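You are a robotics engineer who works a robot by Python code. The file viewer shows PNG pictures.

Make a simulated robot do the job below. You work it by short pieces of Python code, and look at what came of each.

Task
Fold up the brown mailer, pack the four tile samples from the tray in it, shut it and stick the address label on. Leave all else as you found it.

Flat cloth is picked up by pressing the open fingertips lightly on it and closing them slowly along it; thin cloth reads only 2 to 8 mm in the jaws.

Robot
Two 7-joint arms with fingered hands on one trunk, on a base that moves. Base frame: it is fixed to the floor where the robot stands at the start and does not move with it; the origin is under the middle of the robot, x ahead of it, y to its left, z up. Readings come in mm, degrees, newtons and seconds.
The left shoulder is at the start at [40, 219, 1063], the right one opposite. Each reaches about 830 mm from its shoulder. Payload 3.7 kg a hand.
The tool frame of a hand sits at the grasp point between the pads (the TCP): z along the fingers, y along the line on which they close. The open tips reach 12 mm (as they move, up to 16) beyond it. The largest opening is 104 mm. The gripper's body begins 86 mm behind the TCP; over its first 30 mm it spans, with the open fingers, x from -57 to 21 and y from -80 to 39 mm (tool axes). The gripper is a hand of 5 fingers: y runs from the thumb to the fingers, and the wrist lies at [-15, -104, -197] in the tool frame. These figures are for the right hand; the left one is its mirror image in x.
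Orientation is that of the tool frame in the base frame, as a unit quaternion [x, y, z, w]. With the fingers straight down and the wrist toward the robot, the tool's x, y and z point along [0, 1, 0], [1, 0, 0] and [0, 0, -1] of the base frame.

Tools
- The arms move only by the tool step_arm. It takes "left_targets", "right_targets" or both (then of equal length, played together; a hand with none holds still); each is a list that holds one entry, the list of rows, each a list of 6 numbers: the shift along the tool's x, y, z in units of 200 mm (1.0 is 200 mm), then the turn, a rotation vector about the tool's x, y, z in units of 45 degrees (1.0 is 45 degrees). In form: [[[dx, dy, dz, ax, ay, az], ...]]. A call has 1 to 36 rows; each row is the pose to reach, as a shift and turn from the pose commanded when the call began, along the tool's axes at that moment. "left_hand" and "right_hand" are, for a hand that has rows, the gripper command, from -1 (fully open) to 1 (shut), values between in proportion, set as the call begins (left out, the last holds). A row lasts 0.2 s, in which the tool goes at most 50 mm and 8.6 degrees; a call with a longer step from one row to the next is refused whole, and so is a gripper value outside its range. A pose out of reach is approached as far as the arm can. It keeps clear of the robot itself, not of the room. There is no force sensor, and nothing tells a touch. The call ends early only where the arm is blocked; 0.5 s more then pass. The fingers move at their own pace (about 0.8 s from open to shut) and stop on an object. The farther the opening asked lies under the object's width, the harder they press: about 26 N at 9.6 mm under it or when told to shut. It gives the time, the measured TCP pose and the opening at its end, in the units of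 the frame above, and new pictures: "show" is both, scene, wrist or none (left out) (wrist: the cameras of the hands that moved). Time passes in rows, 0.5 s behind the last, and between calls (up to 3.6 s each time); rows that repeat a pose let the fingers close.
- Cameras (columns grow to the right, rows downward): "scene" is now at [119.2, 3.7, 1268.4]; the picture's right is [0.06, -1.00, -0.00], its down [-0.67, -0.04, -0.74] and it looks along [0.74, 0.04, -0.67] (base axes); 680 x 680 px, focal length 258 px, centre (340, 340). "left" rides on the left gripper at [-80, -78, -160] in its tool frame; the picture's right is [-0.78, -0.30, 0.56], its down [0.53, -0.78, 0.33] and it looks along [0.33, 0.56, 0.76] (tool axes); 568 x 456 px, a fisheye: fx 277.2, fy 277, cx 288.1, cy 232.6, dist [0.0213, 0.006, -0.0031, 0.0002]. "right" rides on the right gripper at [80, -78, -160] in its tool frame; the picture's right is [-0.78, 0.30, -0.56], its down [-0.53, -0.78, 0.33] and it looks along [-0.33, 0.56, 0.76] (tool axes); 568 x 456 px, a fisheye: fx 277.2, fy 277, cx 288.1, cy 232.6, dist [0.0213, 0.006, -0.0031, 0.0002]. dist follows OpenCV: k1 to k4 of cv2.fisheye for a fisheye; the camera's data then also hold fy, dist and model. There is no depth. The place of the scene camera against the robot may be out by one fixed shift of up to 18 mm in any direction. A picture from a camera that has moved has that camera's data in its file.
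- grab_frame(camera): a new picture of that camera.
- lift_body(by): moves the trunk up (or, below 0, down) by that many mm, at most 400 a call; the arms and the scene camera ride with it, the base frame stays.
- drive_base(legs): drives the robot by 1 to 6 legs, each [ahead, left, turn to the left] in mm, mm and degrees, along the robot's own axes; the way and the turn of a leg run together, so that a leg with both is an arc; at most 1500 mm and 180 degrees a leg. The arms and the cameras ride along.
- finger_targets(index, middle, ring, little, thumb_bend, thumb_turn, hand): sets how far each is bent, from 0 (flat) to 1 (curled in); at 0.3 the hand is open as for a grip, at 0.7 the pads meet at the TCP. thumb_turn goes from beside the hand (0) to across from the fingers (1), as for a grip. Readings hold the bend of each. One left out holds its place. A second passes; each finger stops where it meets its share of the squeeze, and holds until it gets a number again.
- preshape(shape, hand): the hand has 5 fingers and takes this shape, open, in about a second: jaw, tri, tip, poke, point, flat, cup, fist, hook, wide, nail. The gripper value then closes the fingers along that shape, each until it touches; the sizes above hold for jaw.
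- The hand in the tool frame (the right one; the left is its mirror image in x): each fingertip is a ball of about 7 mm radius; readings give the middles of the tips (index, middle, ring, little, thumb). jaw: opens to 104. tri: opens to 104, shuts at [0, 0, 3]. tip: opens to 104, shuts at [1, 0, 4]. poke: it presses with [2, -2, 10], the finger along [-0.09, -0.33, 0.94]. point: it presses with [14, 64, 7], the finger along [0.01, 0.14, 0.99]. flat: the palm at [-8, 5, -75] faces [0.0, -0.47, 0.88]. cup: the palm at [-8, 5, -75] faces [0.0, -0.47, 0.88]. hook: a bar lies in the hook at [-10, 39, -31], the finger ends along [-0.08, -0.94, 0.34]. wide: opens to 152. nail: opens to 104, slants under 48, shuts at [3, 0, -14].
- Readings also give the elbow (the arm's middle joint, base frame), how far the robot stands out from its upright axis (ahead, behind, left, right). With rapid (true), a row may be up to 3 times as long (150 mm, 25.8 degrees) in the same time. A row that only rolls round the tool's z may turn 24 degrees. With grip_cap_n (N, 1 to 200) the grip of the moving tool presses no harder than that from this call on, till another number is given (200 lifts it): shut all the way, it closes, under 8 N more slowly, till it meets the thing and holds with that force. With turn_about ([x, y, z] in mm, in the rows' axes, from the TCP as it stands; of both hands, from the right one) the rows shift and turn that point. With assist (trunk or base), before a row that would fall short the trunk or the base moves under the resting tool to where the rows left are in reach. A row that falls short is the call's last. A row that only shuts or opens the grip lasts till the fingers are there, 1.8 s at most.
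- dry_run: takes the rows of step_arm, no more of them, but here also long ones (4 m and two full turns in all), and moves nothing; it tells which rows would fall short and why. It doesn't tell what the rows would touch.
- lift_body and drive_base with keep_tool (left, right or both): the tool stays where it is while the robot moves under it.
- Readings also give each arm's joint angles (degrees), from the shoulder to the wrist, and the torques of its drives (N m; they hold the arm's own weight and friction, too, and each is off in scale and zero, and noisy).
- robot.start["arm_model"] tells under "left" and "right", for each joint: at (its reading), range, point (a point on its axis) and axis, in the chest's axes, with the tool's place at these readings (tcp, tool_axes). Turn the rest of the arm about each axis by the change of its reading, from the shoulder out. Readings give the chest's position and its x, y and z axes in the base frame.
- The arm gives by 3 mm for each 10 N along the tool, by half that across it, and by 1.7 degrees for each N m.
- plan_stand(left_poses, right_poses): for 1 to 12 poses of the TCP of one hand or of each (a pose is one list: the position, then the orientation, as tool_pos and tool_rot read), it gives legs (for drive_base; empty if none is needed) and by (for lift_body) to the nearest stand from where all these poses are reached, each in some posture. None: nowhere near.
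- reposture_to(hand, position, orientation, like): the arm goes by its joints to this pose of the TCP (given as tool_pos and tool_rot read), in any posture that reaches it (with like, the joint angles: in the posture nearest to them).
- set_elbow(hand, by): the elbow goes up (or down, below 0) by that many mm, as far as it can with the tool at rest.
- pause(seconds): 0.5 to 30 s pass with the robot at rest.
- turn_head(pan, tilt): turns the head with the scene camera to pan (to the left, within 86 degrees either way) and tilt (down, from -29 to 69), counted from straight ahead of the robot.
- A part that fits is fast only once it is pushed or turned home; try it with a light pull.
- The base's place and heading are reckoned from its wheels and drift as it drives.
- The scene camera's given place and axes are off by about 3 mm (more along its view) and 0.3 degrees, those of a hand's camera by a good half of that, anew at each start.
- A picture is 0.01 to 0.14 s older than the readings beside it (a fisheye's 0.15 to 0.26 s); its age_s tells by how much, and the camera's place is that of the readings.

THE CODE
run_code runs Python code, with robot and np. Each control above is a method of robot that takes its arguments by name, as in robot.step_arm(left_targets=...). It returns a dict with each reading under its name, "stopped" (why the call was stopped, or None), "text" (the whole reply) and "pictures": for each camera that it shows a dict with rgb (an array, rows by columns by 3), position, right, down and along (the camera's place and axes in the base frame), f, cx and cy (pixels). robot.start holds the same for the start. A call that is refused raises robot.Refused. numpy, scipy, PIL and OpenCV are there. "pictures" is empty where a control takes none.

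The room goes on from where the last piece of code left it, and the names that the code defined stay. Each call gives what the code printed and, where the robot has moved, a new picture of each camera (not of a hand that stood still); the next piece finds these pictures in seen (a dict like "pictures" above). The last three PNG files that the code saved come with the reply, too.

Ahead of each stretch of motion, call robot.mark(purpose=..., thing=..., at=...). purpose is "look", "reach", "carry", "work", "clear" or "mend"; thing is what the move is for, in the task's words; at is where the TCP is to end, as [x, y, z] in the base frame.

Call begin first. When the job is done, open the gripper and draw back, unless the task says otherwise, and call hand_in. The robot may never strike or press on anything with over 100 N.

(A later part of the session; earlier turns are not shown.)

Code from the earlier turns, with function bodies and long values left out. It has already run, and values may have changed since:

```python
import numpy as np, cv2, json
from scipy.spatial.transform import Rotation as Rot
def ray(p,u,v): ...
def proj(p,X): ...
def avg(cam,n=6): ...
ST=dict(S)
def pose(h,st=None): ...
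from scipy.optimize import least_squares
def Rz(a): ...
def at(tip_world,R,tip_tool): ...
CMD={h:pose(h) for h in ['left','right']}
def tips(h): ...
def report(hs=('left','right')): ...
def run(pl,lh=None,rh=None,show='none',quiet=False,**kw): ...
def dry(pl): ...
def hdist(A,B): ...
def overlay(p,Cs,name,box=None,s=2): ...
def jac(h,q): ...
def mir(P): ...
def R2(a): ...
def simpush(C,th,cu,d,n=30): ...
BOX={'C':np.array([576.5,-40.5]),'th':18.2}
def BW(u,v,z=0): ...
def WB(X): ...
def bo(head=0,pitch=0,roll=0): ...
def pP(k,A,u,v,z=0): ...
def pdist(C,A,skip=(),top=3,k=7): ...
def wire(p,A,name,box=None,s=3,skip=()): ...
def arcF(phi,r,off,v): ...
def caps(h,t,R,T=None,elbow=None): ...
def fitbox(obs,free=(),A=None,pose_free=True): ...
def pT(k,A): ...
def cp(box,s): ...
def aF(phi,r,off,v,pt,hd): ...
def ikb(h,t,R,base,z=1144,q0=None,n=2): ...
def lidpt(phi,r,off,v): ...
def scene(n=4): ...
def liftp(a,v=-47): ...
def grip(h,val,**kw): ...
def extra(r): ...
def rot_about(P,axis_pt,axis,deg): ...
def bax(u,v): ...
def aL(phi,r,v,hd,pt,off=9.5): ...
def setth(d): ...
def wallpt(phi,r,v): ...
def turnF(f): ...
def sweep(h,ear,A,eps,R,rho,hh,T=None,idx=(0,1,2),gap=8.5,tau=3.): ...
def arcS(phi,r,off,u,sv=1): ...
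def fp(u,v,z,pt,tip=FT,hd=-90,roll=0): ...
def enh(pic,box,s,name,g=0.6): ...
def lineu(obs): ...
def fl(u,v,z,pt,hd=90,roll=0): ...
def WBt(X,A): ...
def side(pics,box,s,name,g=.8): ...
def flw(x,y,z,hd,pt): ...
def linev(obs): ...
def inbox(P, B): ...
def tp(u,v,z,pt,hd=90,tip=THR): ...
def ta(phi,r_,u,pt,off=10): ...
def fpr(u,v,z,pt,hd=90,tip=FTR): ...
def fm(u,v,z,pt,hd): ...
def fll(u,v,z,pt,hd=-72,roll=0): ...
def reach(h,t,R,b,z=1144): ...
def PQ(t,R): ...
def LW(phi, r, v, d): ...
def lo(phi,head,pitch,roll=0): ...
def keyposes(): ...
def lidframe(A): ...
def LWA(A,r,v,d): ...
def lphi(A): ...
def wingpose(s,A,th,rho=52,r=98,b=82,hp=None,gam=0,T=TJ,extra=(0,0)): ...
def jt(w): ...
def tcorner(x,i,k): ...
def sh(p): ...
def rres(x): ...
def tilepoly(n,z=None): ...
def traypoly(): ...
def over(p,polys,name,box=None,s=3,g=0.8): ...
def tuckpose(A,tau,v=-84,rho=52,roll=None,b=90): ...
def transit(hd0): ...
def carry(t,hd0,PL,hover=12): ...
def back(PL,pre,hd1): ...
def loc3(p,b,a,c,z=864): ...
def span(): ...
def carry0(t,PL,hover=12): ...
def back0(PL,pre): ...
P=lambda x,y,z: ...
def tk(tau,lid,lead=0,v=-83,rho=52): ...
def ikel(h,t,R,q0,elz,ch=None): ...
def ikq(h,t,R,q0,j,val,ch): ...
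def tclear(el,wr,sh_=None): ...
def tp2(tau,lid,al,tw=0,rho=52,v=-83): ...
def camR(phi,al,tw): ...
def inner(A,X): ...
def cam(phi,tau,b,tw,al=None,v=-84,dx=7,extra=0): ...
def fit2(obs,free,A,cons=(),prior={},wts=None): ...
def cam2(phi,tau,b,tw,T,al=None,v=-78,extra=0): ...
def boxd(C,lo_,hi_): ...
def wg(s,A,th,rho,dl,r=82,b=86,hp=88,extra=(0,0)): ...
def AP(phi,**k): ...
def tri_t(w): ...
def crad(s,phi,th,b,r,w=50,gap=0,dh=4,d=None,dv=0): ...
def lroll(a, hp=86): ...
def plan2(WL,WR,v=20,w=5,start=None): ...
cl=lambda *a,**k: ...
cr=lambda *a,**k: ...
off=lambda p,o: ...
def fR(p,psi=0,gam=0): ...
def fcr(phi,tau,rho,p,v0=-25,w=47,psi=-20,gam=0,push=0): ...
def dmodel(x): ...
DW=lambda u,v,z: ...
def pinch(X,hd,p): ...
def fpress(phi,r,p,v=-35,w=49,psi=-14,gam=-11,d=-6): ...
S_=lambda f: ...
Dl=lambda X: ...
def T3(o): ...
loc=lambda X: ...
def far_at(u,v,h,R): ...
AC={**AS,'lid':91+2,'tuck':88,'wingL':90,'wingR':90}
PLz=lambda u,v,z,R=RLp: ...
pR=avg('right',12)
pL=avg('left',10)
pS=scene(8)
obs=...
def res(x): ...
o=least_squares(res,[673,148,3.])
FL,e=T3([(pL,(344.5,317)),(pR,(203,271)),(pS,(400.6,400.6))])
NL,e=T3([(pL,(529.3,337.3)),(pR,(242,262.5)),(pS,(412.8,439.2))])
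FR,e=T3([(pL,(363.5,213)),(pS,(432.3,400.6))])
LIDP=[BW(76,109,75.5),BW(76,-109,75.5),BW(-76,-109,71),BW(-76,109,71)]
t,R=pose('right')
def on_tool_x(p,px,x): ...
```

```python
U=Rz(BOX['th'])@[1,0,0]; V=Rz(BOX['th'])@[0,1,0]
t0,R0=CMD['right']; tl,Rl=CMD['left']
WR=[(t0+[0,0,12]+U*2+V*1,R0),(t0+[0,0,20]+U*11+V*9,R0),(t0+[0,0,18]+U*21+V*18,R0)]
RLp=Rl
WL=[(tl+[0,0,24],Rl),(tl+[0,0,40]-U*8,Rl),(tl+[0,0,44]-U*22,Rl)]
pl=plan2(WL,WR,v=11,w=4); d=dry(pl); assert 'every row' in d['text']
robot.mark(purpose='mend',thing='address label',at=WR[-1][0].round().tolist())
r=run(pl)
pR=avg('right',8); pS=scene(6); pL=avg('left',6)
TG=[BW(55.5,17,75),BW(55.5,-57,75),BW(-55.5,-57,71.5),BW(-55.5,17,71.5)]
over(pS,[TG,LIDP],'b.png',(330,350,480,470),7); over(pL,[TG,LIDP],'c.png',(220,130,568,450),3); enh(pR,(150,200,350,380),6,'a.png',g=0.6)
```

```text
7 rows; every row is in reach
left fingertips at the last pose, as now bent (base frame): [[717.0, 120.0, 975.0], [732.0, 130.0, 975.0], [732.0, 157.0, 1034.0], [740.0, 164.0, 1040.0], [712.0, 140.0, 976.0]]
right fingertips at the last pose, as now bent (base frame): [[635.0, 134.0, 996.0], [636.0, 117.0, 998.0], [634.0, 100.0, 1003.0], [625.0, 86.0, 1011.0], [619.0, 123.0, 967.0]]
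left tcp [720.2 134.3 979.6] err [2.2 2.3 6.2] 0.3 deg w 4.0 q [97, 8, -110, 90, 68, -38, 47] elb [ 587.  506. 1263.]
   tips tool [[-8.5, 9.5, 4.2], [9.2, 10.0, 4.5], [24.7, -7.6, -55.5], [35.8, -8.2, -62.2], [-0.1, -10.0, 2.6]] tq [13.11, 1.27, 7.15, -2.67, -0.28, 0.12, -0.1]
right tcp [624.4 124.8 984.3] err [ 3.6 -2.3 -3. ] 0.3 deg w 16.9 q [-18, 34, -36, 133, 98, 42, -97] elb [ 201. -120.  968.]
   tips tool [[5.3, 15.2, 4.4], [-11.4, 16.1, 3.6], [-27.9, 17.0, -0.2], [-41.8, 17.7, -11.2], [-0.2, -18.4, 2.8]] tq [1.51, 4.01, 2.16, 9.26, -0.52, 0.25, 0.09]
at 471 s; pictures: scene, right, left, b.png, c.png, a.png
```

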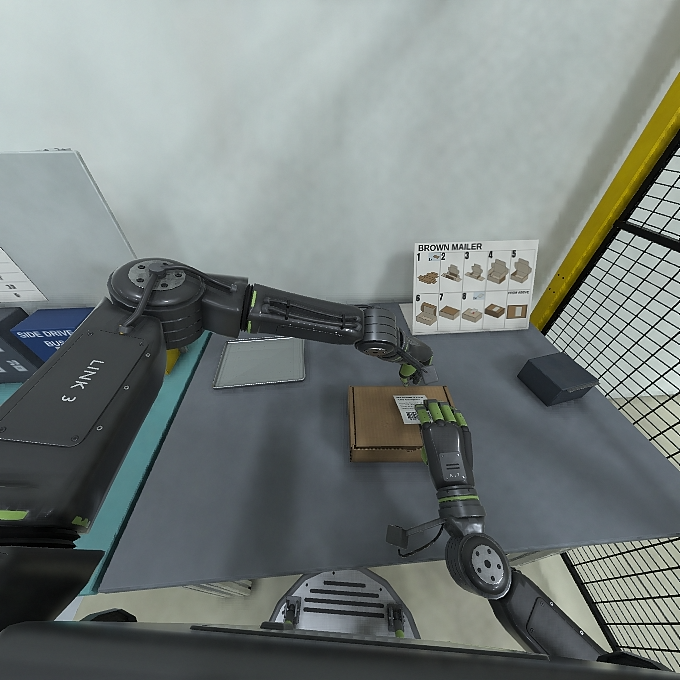

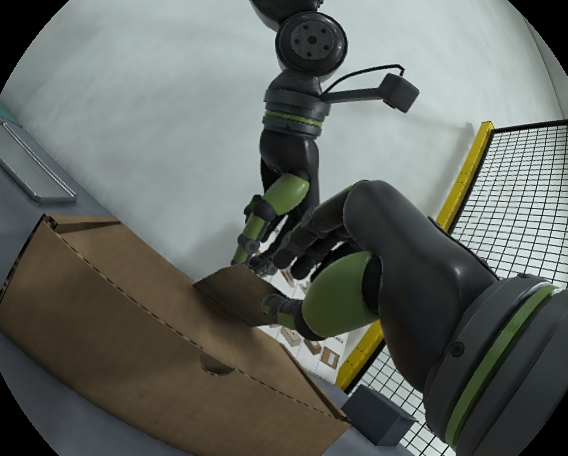

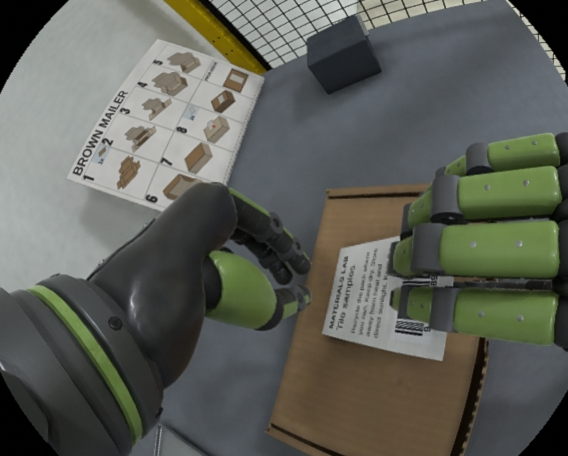

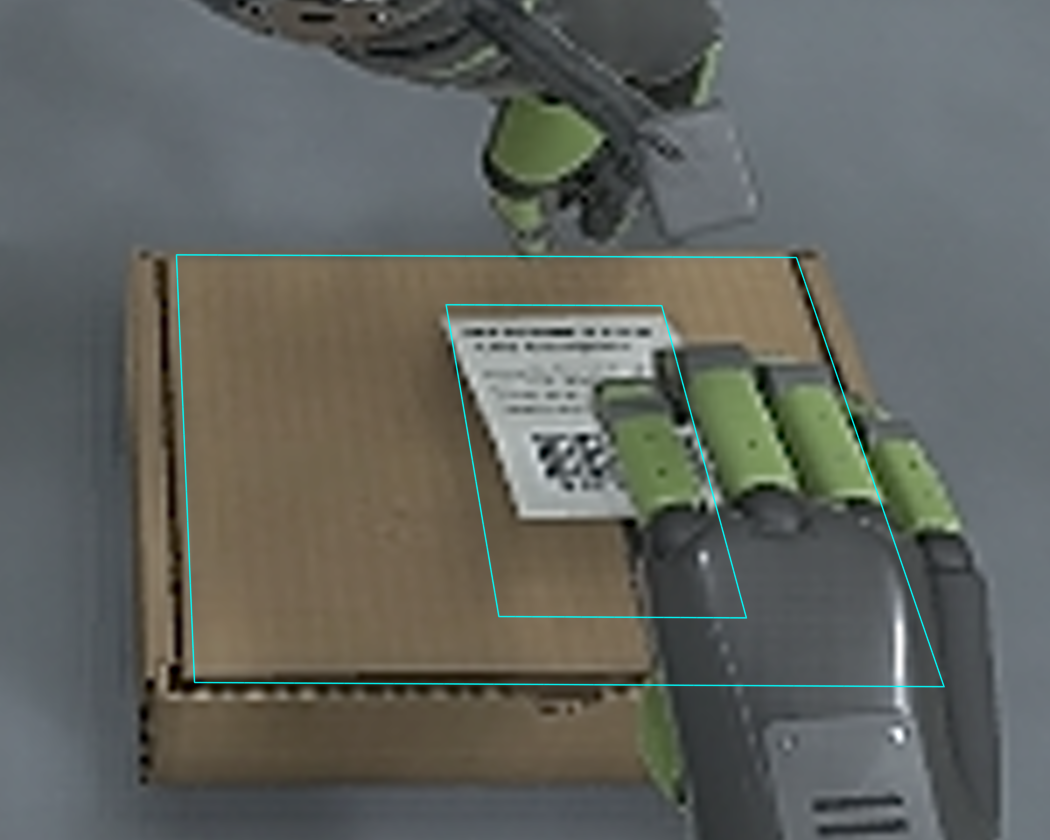

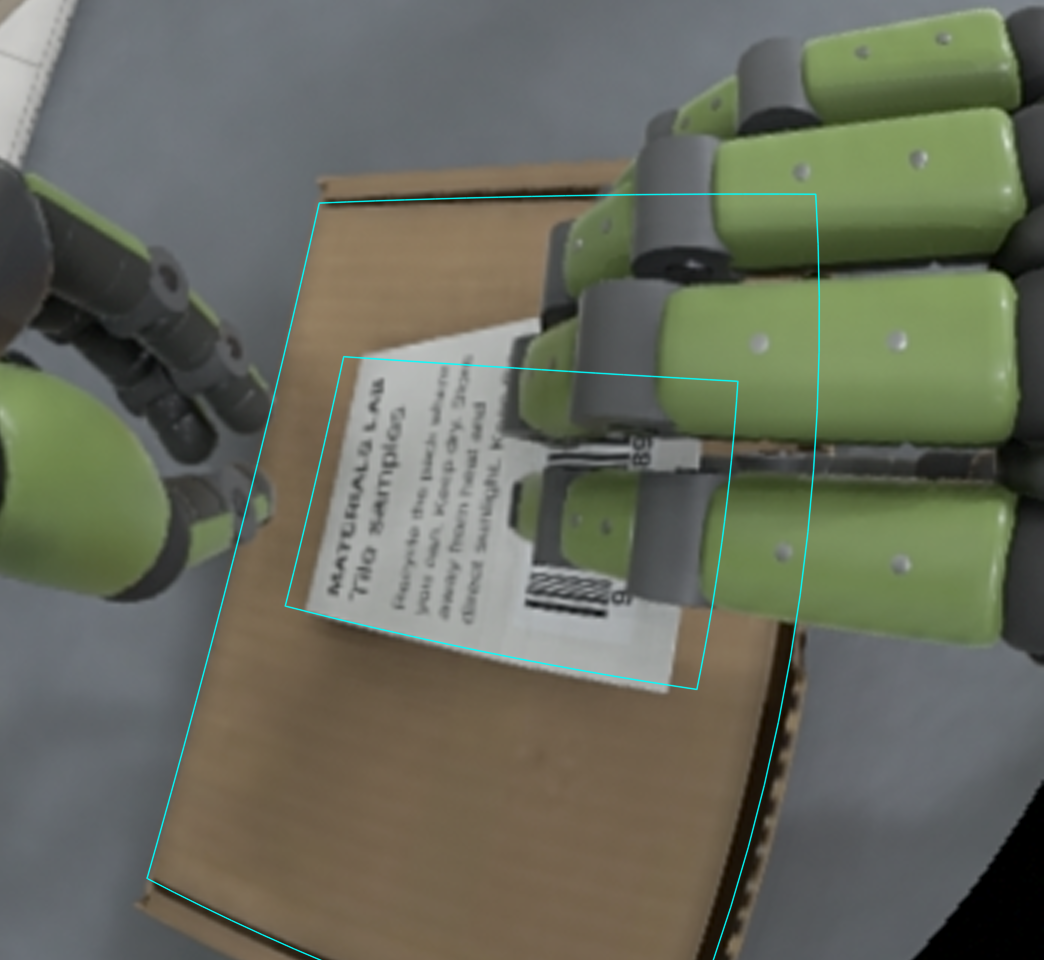

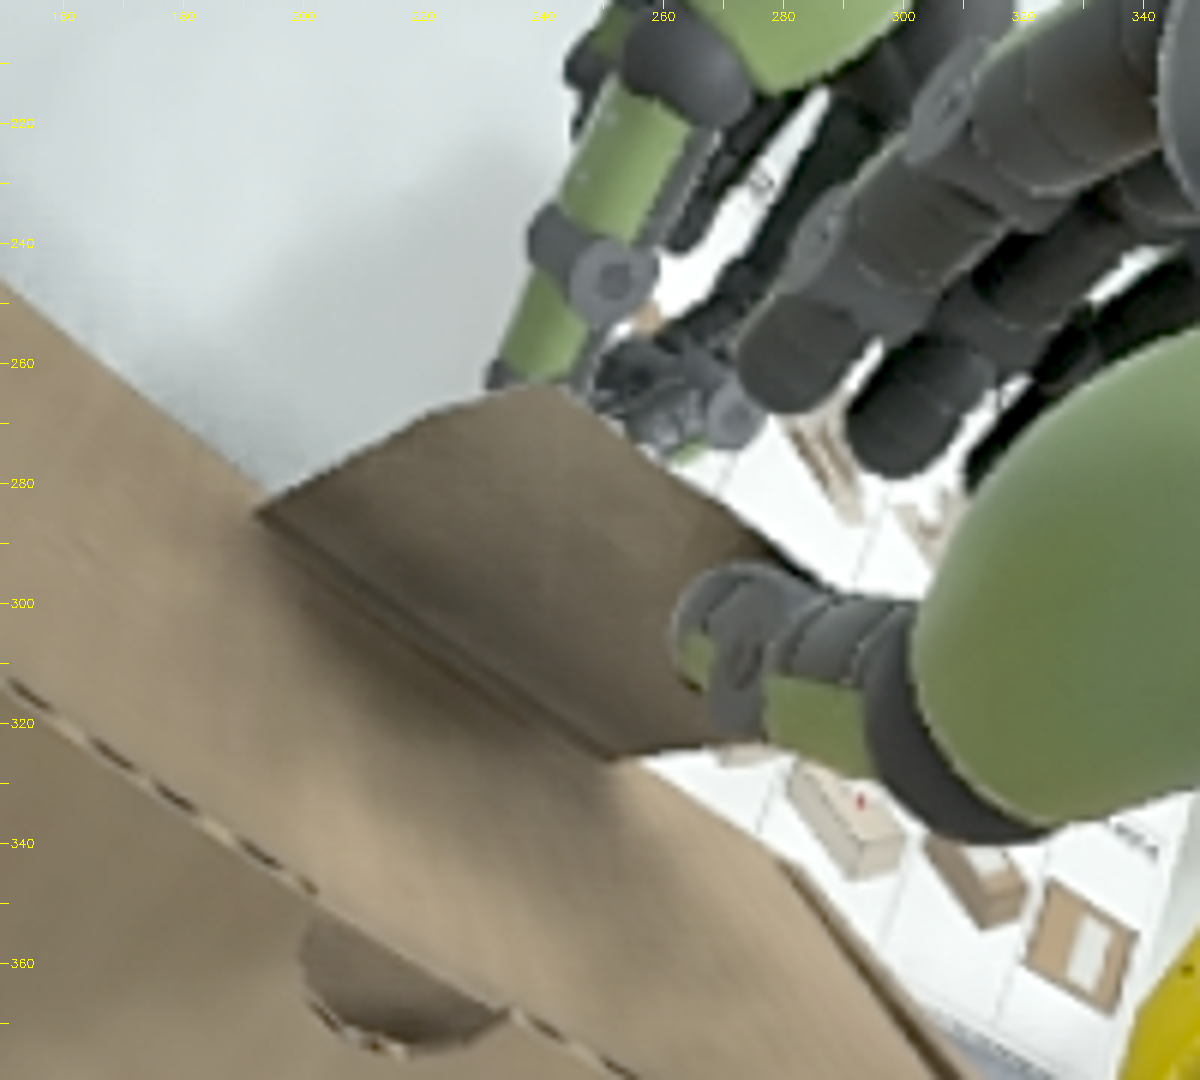

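```python
t0,R0=CMD['right']
oL=np.array([-1.5,-1,-6.0]); RLp=bo(-66,2)
PLz=lambda u,v,z,R=None:off((BW(u,v,z),RLp if R is None else R),oL)
print(WB(pose('left')[0]).round(1),WB(pose('right')[0]).round(1))
Rr=[(t0+[0,0,-6],R0),(t0+[0,0,-14],R0),(t0+[0,0,-20],R0)]+[(t0+[0,0,-22],R0)]*3
Ll=[PLz(50,-16,122,bo(-57,3)),PLz(46,-18,117,bo(-60,3)),PLz(43,-20,110,bo(-63,2)),PLz(42,-20,104),PLz(42,-20,100),PLz(42,-20,99)]
d=dry({'left':Ll[:5],'right':Rr[:5]}); assert 'every row' in d['text']
robot.mark(purpose='mend',thing='address label',at=Rr[-1][0].round().tolist())
r=run({'left':Ll[:5],'right':Rr[:5]})
pR=avg('right',8); pS=scene(6); pL=avg('left',6)
over(pS,[TG,LIDP],'b.png',(330,350,480,470),7); over(pL,[TG,LIDP],'c.png',(220,130,568,450),3); enh(pR,(150,200,350,380),6,'a.png',g=0.6)
```

```text
[ 53.9 -12.9 125.3] [-42.2 -18.1 130. ]
5 rows; every row is in reach
left fingertips at the last pose, as now bent (base frame): [[704.0, 114.0, 950.0], [720.0, 121.0, 950.0], [726.0, 146.0, 1009.0], [736.0, 152.0, 1015.0], [703.0, 135.0, 950.0]]
right fingertips at the last pose, as now bent (base frame): [[635.0, 134.0, 974.0], [636.0, 117.0, 976.0], [634.0, 100.0, 981.0], [625.0, 86.0, 989.0], [619.0, 123.0, 945.0]]
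left tcp [708.1 127.2 953.6] err [1.  1.5 5.3] 0.5 deg w 4.0 q [95, 6, -111, 85, 81, -32, 24] elb [ 591.  501. 1248.]
   tips tool [[-8.5, 9.5, 4.2], [9.2, 10.0, 4.5], [24.7, -7.6, -55.5], [35.8, -8.2, -62.2], [-0.1, -10.0, 2.6]] tq [13.1, 1.7, 7.17, -2.62, -0.16, 0.28, -0.04]
right tcp [624.9 125.8 962. ] err [ 4.1 -1.3 -3.3] 0.4 deg w 17.3 q [-18, 33, -37, 129, 92, 42, -92] elb [ 197. -117.  967.]
   tips tool [[5.3, 15.2, 4.4], [-11.4, 16.1, 3.6], [-27.9, 17.0, -0.2], [-41.8, 17.7, -11.2], [-0.2, -18.4, 2.8]] tq [1.88, 2.9, 2.33, 8.71, -0.44, 0.26, -0.02]
at 472 s; pictures: scene, right, left, b.png, c.png, a.png
```

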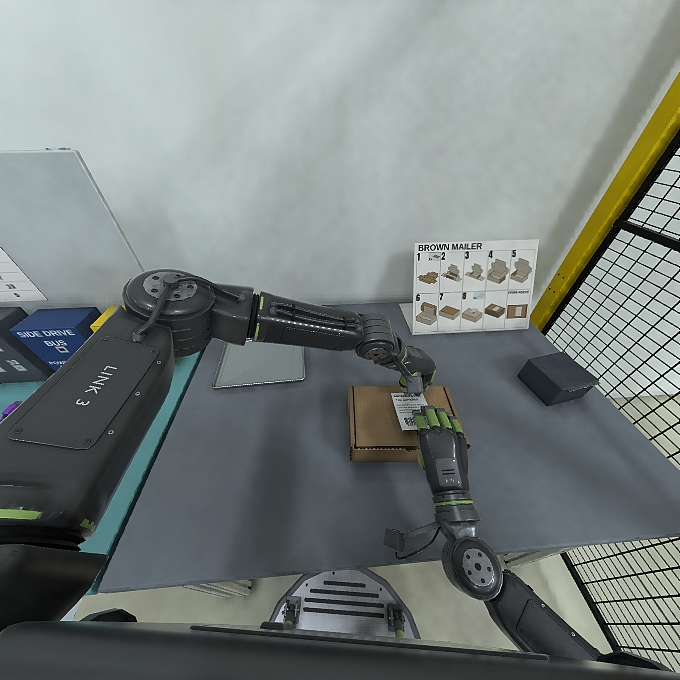

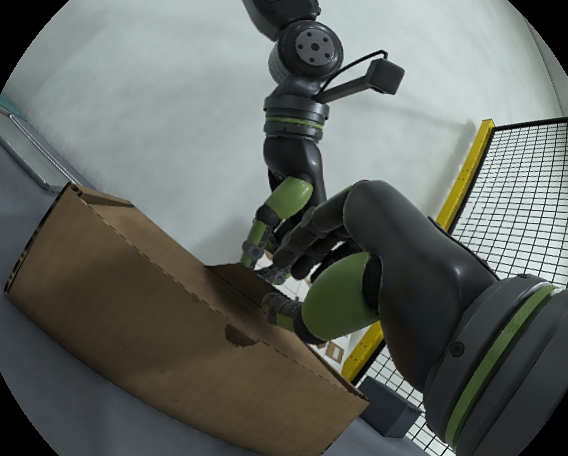

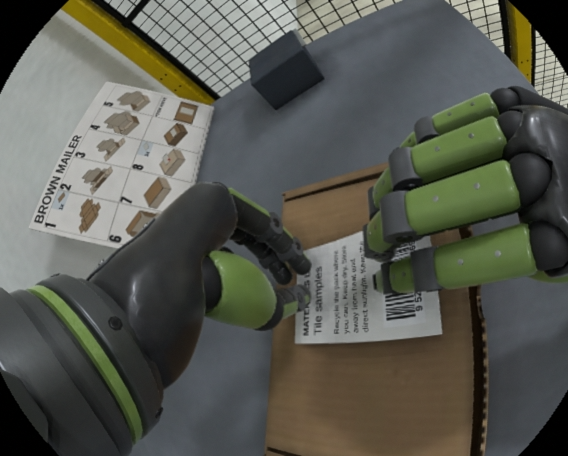

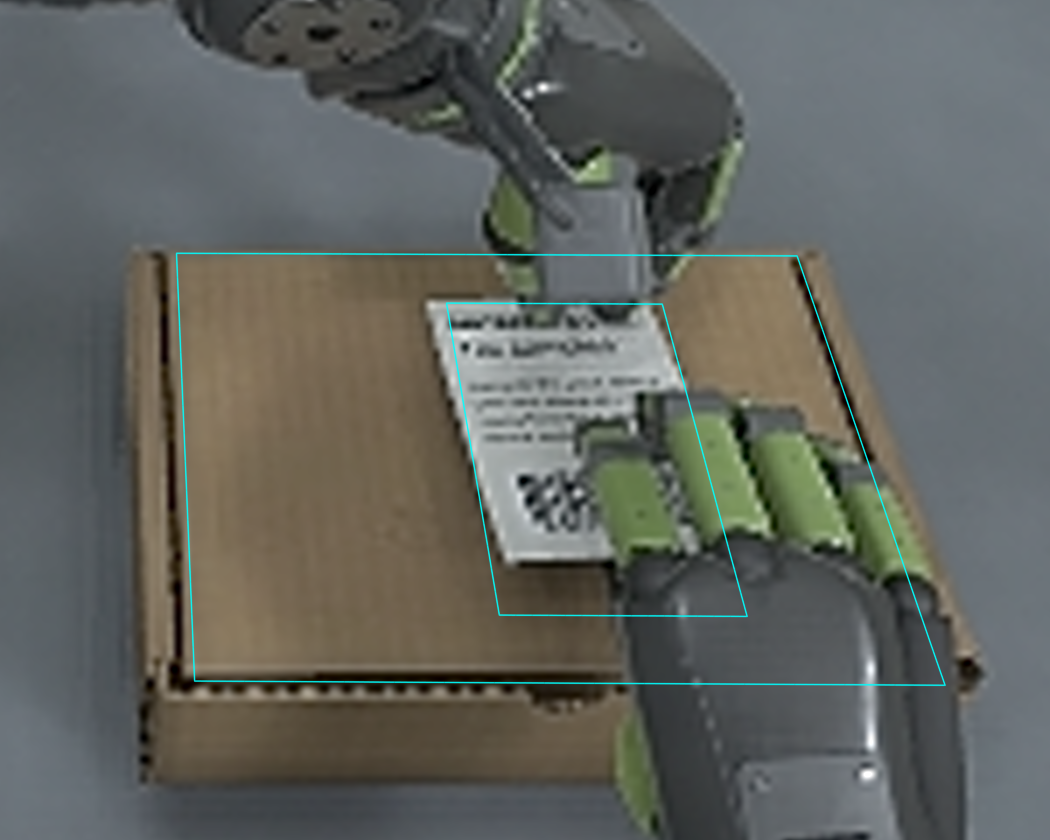

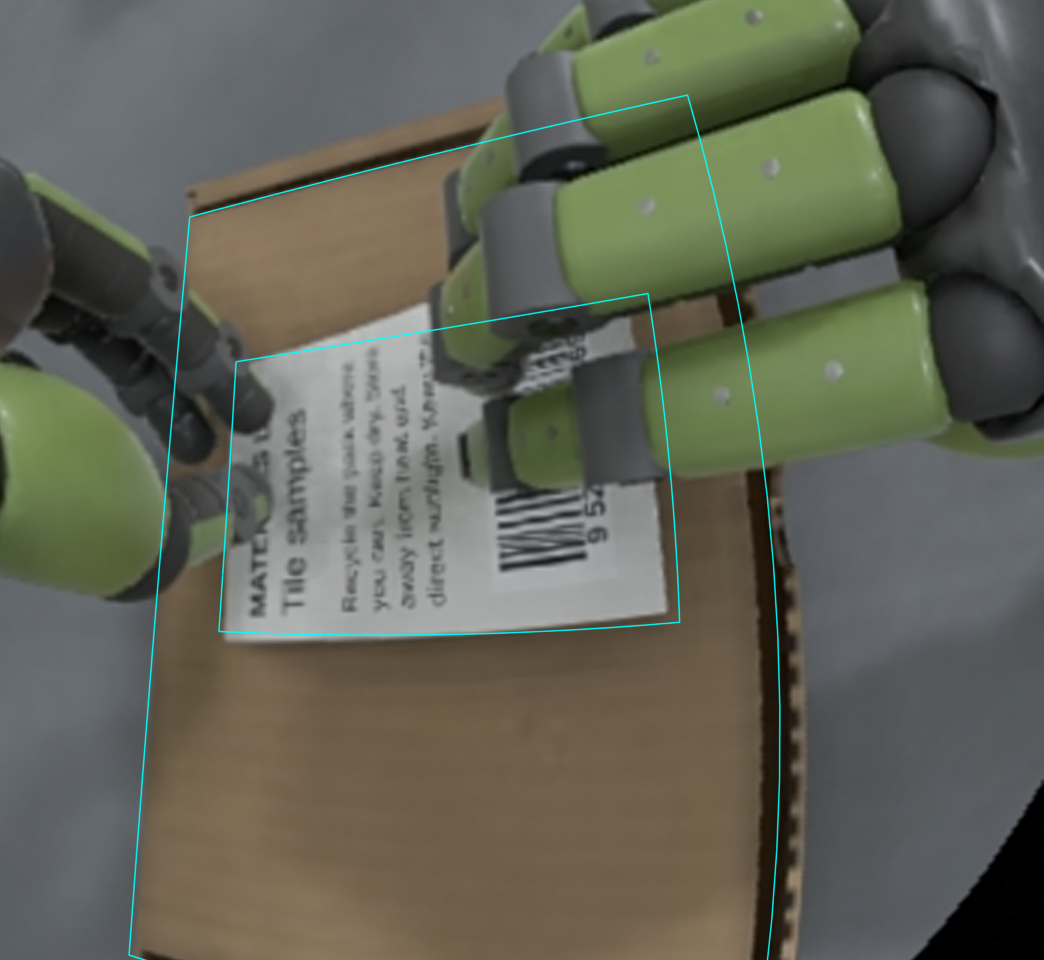

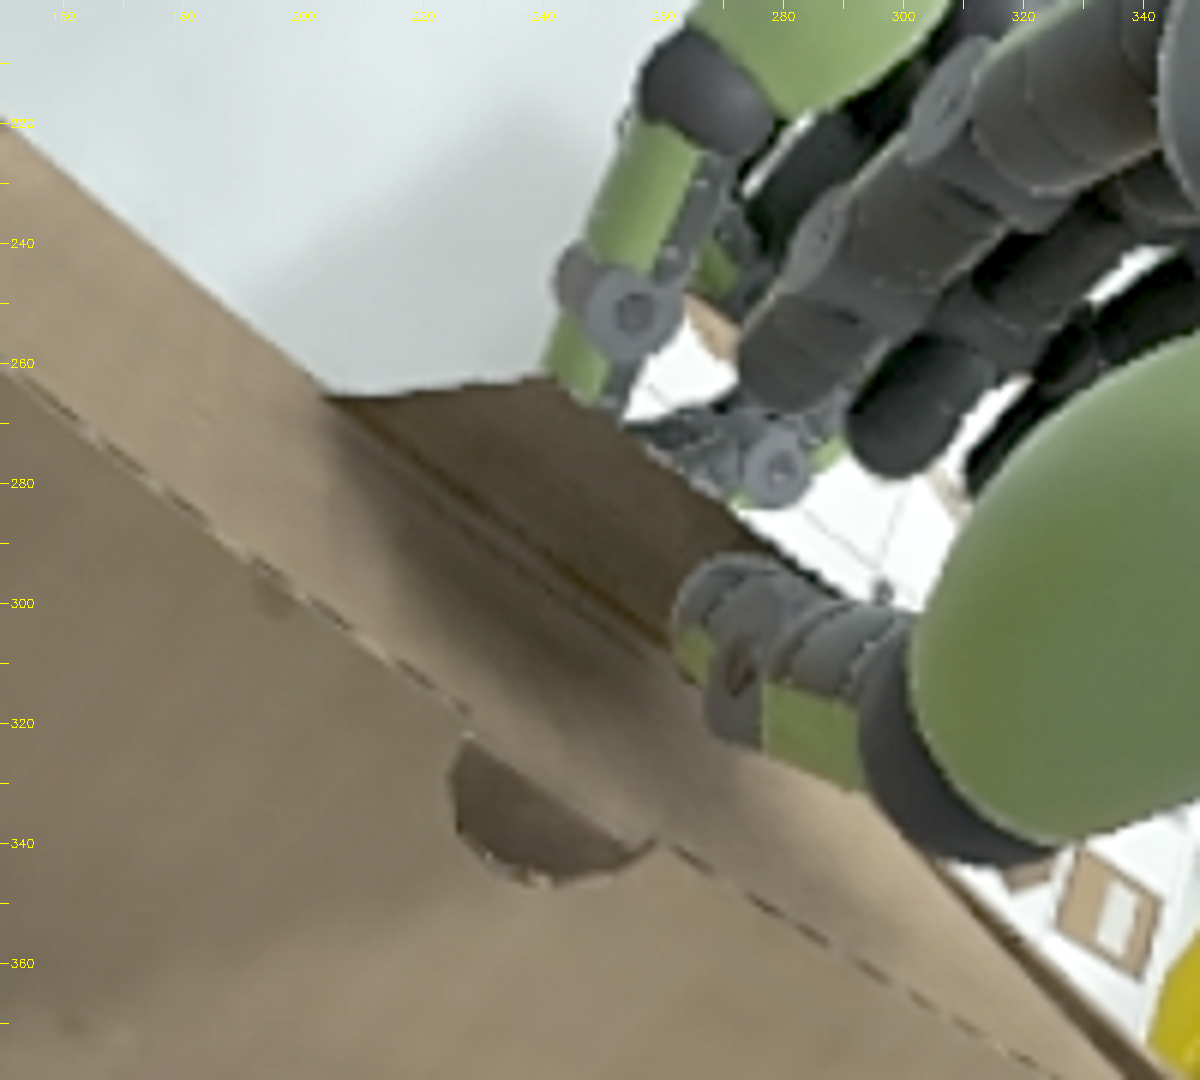

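```python
pR0_=pR
rows=[PLz(39,-20,92),PLz(38,-20,84),PLz(38,-20,79.5),PLz(38,-20,78.5),PLz(38,-20,78.5)]
robot.mark(purpose='work',thing='address label, press far end',at=BW(38,-20,85).round().tolist())
r=run({'left':rows}); print([WB(x).round(1) for x in tips('left')[[0,1,4]]])
pR1_=avg('right',8)
r=run({'left':[PLz(38,-20,88),PLz(33,-20,100),PLz(20,-20,104)]})
pR=avg('right',8); pL=avg('left',6)
side([pR0_,pR1_,pR],(190,240,280,320),7,'a.png'); over(pL,[TG,LIDP],'c.png',(180,130,528,450),3)
```

```text
left tcp [703.2 124.3 939.9] err [ 0.1 -1.2 13.1] 0.6 deg w 4.7 q [93, 6, -112, 85, 78, -31, 26] elb [ 592.  496. 1238.]
   tips tool [[-8.5, 9.5, 4.2], [9.2, 10.0, 4.5], [24.7, -7.6, -55.5], [35.8, -8.2, -62.2], [-0.1, -10.0, 2.6]] tq [7.56, -0.09, 2.18, -2.4, -0.06, -0.66, -0.27]
[array([ 32.7, -34.5,  81.9]), array([ 49. , -27.7,  81.5]), array([ 32.4, -13.2,  82.6])]
left tcp [686.1 125.5 957.4] err [1.  0.8 5.1] 0.4 deg w 5.8 q [96, 7, -112, 91, 75, -33, 33] elb [ 589.  506. 1259.]
   tips tool [[-8.5, 9.5, 4.2], [9.1, 9.7, 3.6], [24.7, -7.6, -55.5], [35.8, -8.2, -62.2], [-0.5, -11.6, 2.8]] tq [12.95, 1.04, 7.22, -2.34, -0.18, 0.27, -0.09]
at 475 s; pictures: scene, left, _t.png, a.png, c.png
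```

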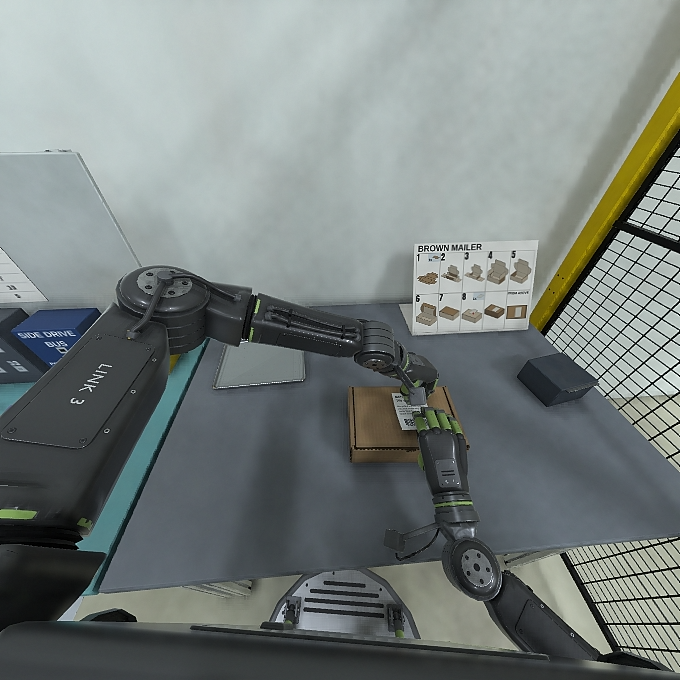

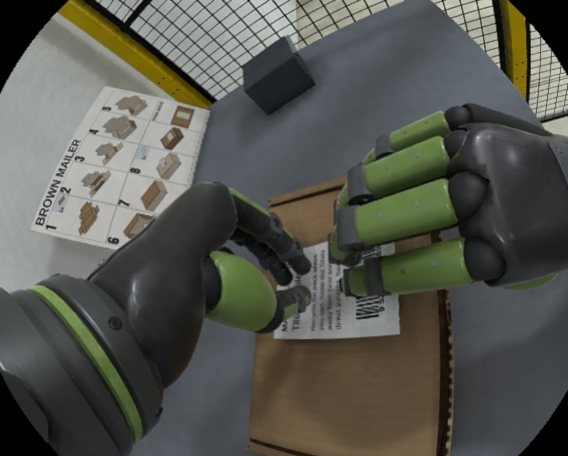

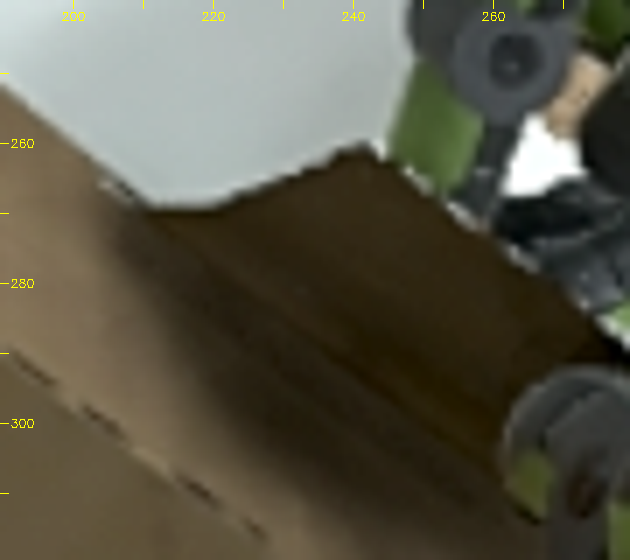

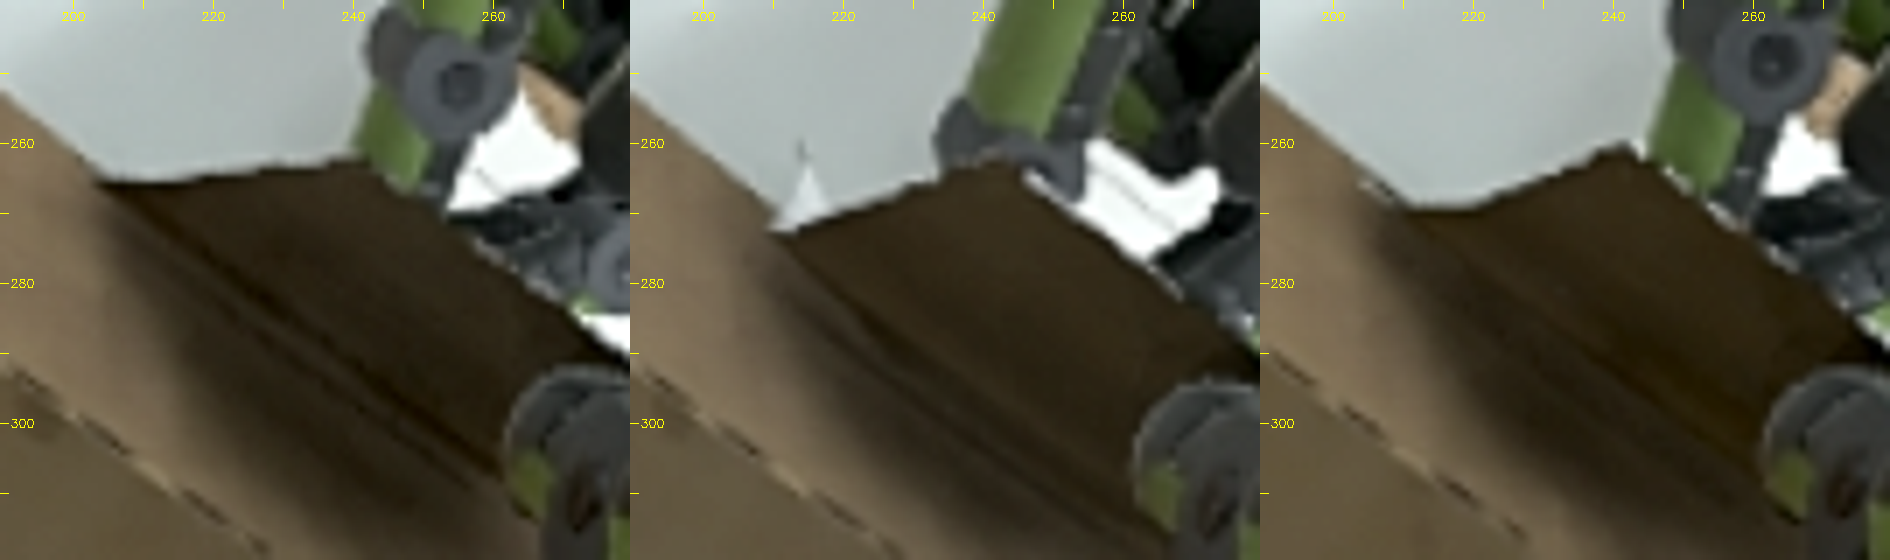

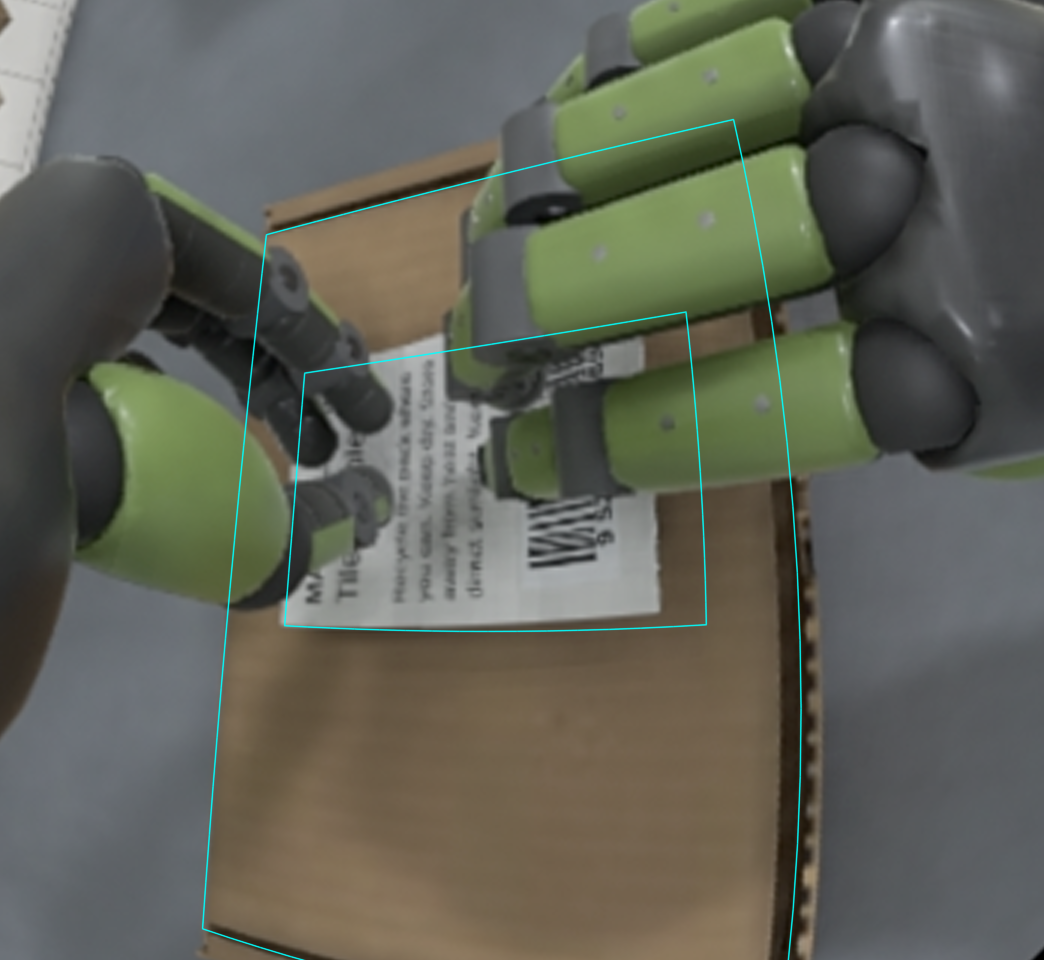

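```python
rows=[PLz(14,-20,93),PLz(13,-20,84),PLz(13,-20,79),PLz(13,-20,77.5),PLz(13,-20,77.5)]
Cr=caps('right',*pose('right'),np.array(ST['right_fingertips'])); print(hdist(caps('left',BW(13,-20,85),RLp,tri_t(5)),Cr))
t0,R0=CMD['right']; Tth=np.array(ST['right_fingertips'][4]); X0=t0+R0@Tth
def peel(back,up,dp):
    R=Rot.from_rotvec(V*np.radians(dp)).as_matrix()@R0; return (at(X0-U*back+[0,0,up],R,Tth),R)
PE=[peel(1,0.5,6),peel(3,1,13),peel(7,1,19),peel(12,1,24),peel(15,1,26)]
for p in PE:
    C=caps('right',p[0]+[4,-1.3,-3.3],p[1],np.array(ST['right_fingertips'])); print(WB(p[0]).round(),hdist(caps('left',BW(13,-20,85),RLp,tri_t(5)),C),pdist(C,AC,top=1))
d=dry({'right':PE}); print(d['text'][:40])
```

```text
(15.4, 'thenar', 'f0')
[-45. -16. 111.] (13.6, 'thenar', 'f0') [(10.5, 'lid', 'th')]
[-45. -16. 110.] (12.3, 'thenar', 'f0') [(11.0, 'lid', 'th')]
[-47. -16. 110.] (13.0, 'thenar', 'f0') [(11.2, 'lid', 'th')]
[-51. -16. 109.] (13.9, 'thenar', 'p0') [(11.4, 'lid', 'th')]
[-54. -16. 108.] (14.9, 'thenar', 'p0') [(11.5, 'lid', 'th')]
5 rows; every row is in reach
right fingertips at the last pose, as now bent (base frame): [[630.0, 133.0, 965.0], [633.0, 116.0, 967.0], [633.0, 100.0, 973.0], [628.0, 86.0, 984.0], [604.0, 122.0, 947.0]]
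every row is in reach
right fingertips a
at 475 s; pictures: scene
```

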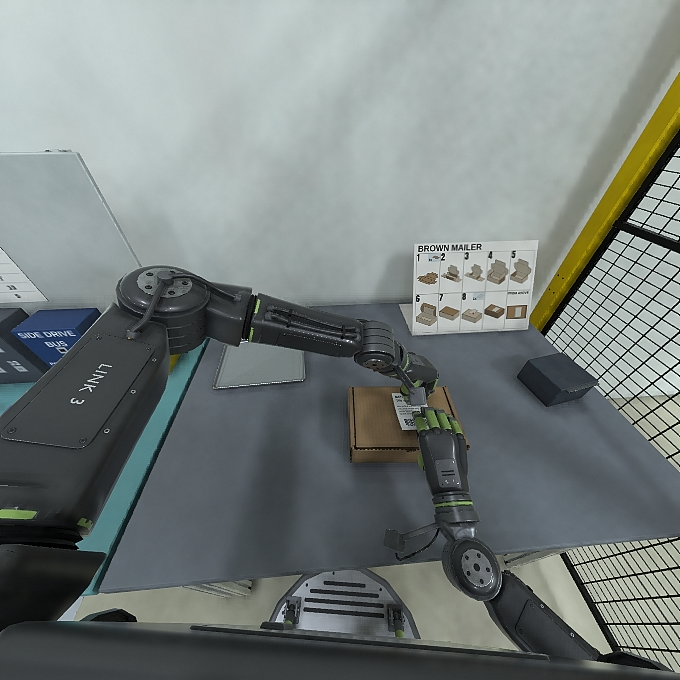

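```python
robot.mark(purpose='work',thing='address label, press middle',at=BW(13,-20,85).round().tolist())
r=run({'left':rows})
robot.mark(purpose='clear',thing='address label, peel thumb off',at=PE[-1][0].round().tolist())
r=run({'right':PE}); report(['left'])
pR=avg('right',8); pL=avg('left',6); pS=scene(4)
enh(pR,(150,200,350,400),6,'a.png',g=0.6); over(pL,[TG,LIDP],'c.png',(180,130,528,450),3); over(pS,[TG,LIDP],'b.png',(330,350,480,470),7)
```

```text
left tcp [677.7 123.8 939.4] err [-0.4 -0.6 13.6] 0.5 deg w 3.7 q [93, 7, -112, 91, 70, -32, 35] elb [ 592.  500. 1240.]
   tips tool [[-8.5, 9.5, 4.2], [9.4, 10.3, 4.1], [24.7, -7.6, -55.5], [35.8, -8.2, -62.2], [0.7, -9.7, 2.7]] tq [7.77, -0.22, 2.17, -2.14, 0.03, -0.68, -0.23]
right tcp [616.5 125.1 959.5] err [ 3.8 -1.7 -3. ] 0.2 deg w 16.0 q [-7, 36, -38, 143, 148, 62, -132] elb [ 251. -130.  966.]
   tips tool [[5.3, 15.2, 4.4], [-11.4, 16.1, 3.6], [-27.9, 17.0, -0.2], [-41.8, 17.7, -11.2], [0.1, -17.7, 3.9]] tq [2.95, 3.75, 2.4, 8.13, -0.56, -0.84, 0.06]
left tcp [679.7 124.6 937.8] err [ 1.6  0.2 12. ] 0.6 deg w 4.5 q [93, 7, -112, 91, 70, -32, 35] elb [ 588.  500. 1242.]
   tips tool [[-8.5, 9.5, 4.2], [8.7, 8.6, 3.9], [24.7, -7.6, -55.5], [35.8, -8.2, -62.2], [0.9, -10.6, 2.8]] tq [7.25, 0.38, 2.45, -1.25, 0.04, -0.56, -0.1]
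at 479 s; pictures: scene, right, left, a.png, c.png, b.png
```

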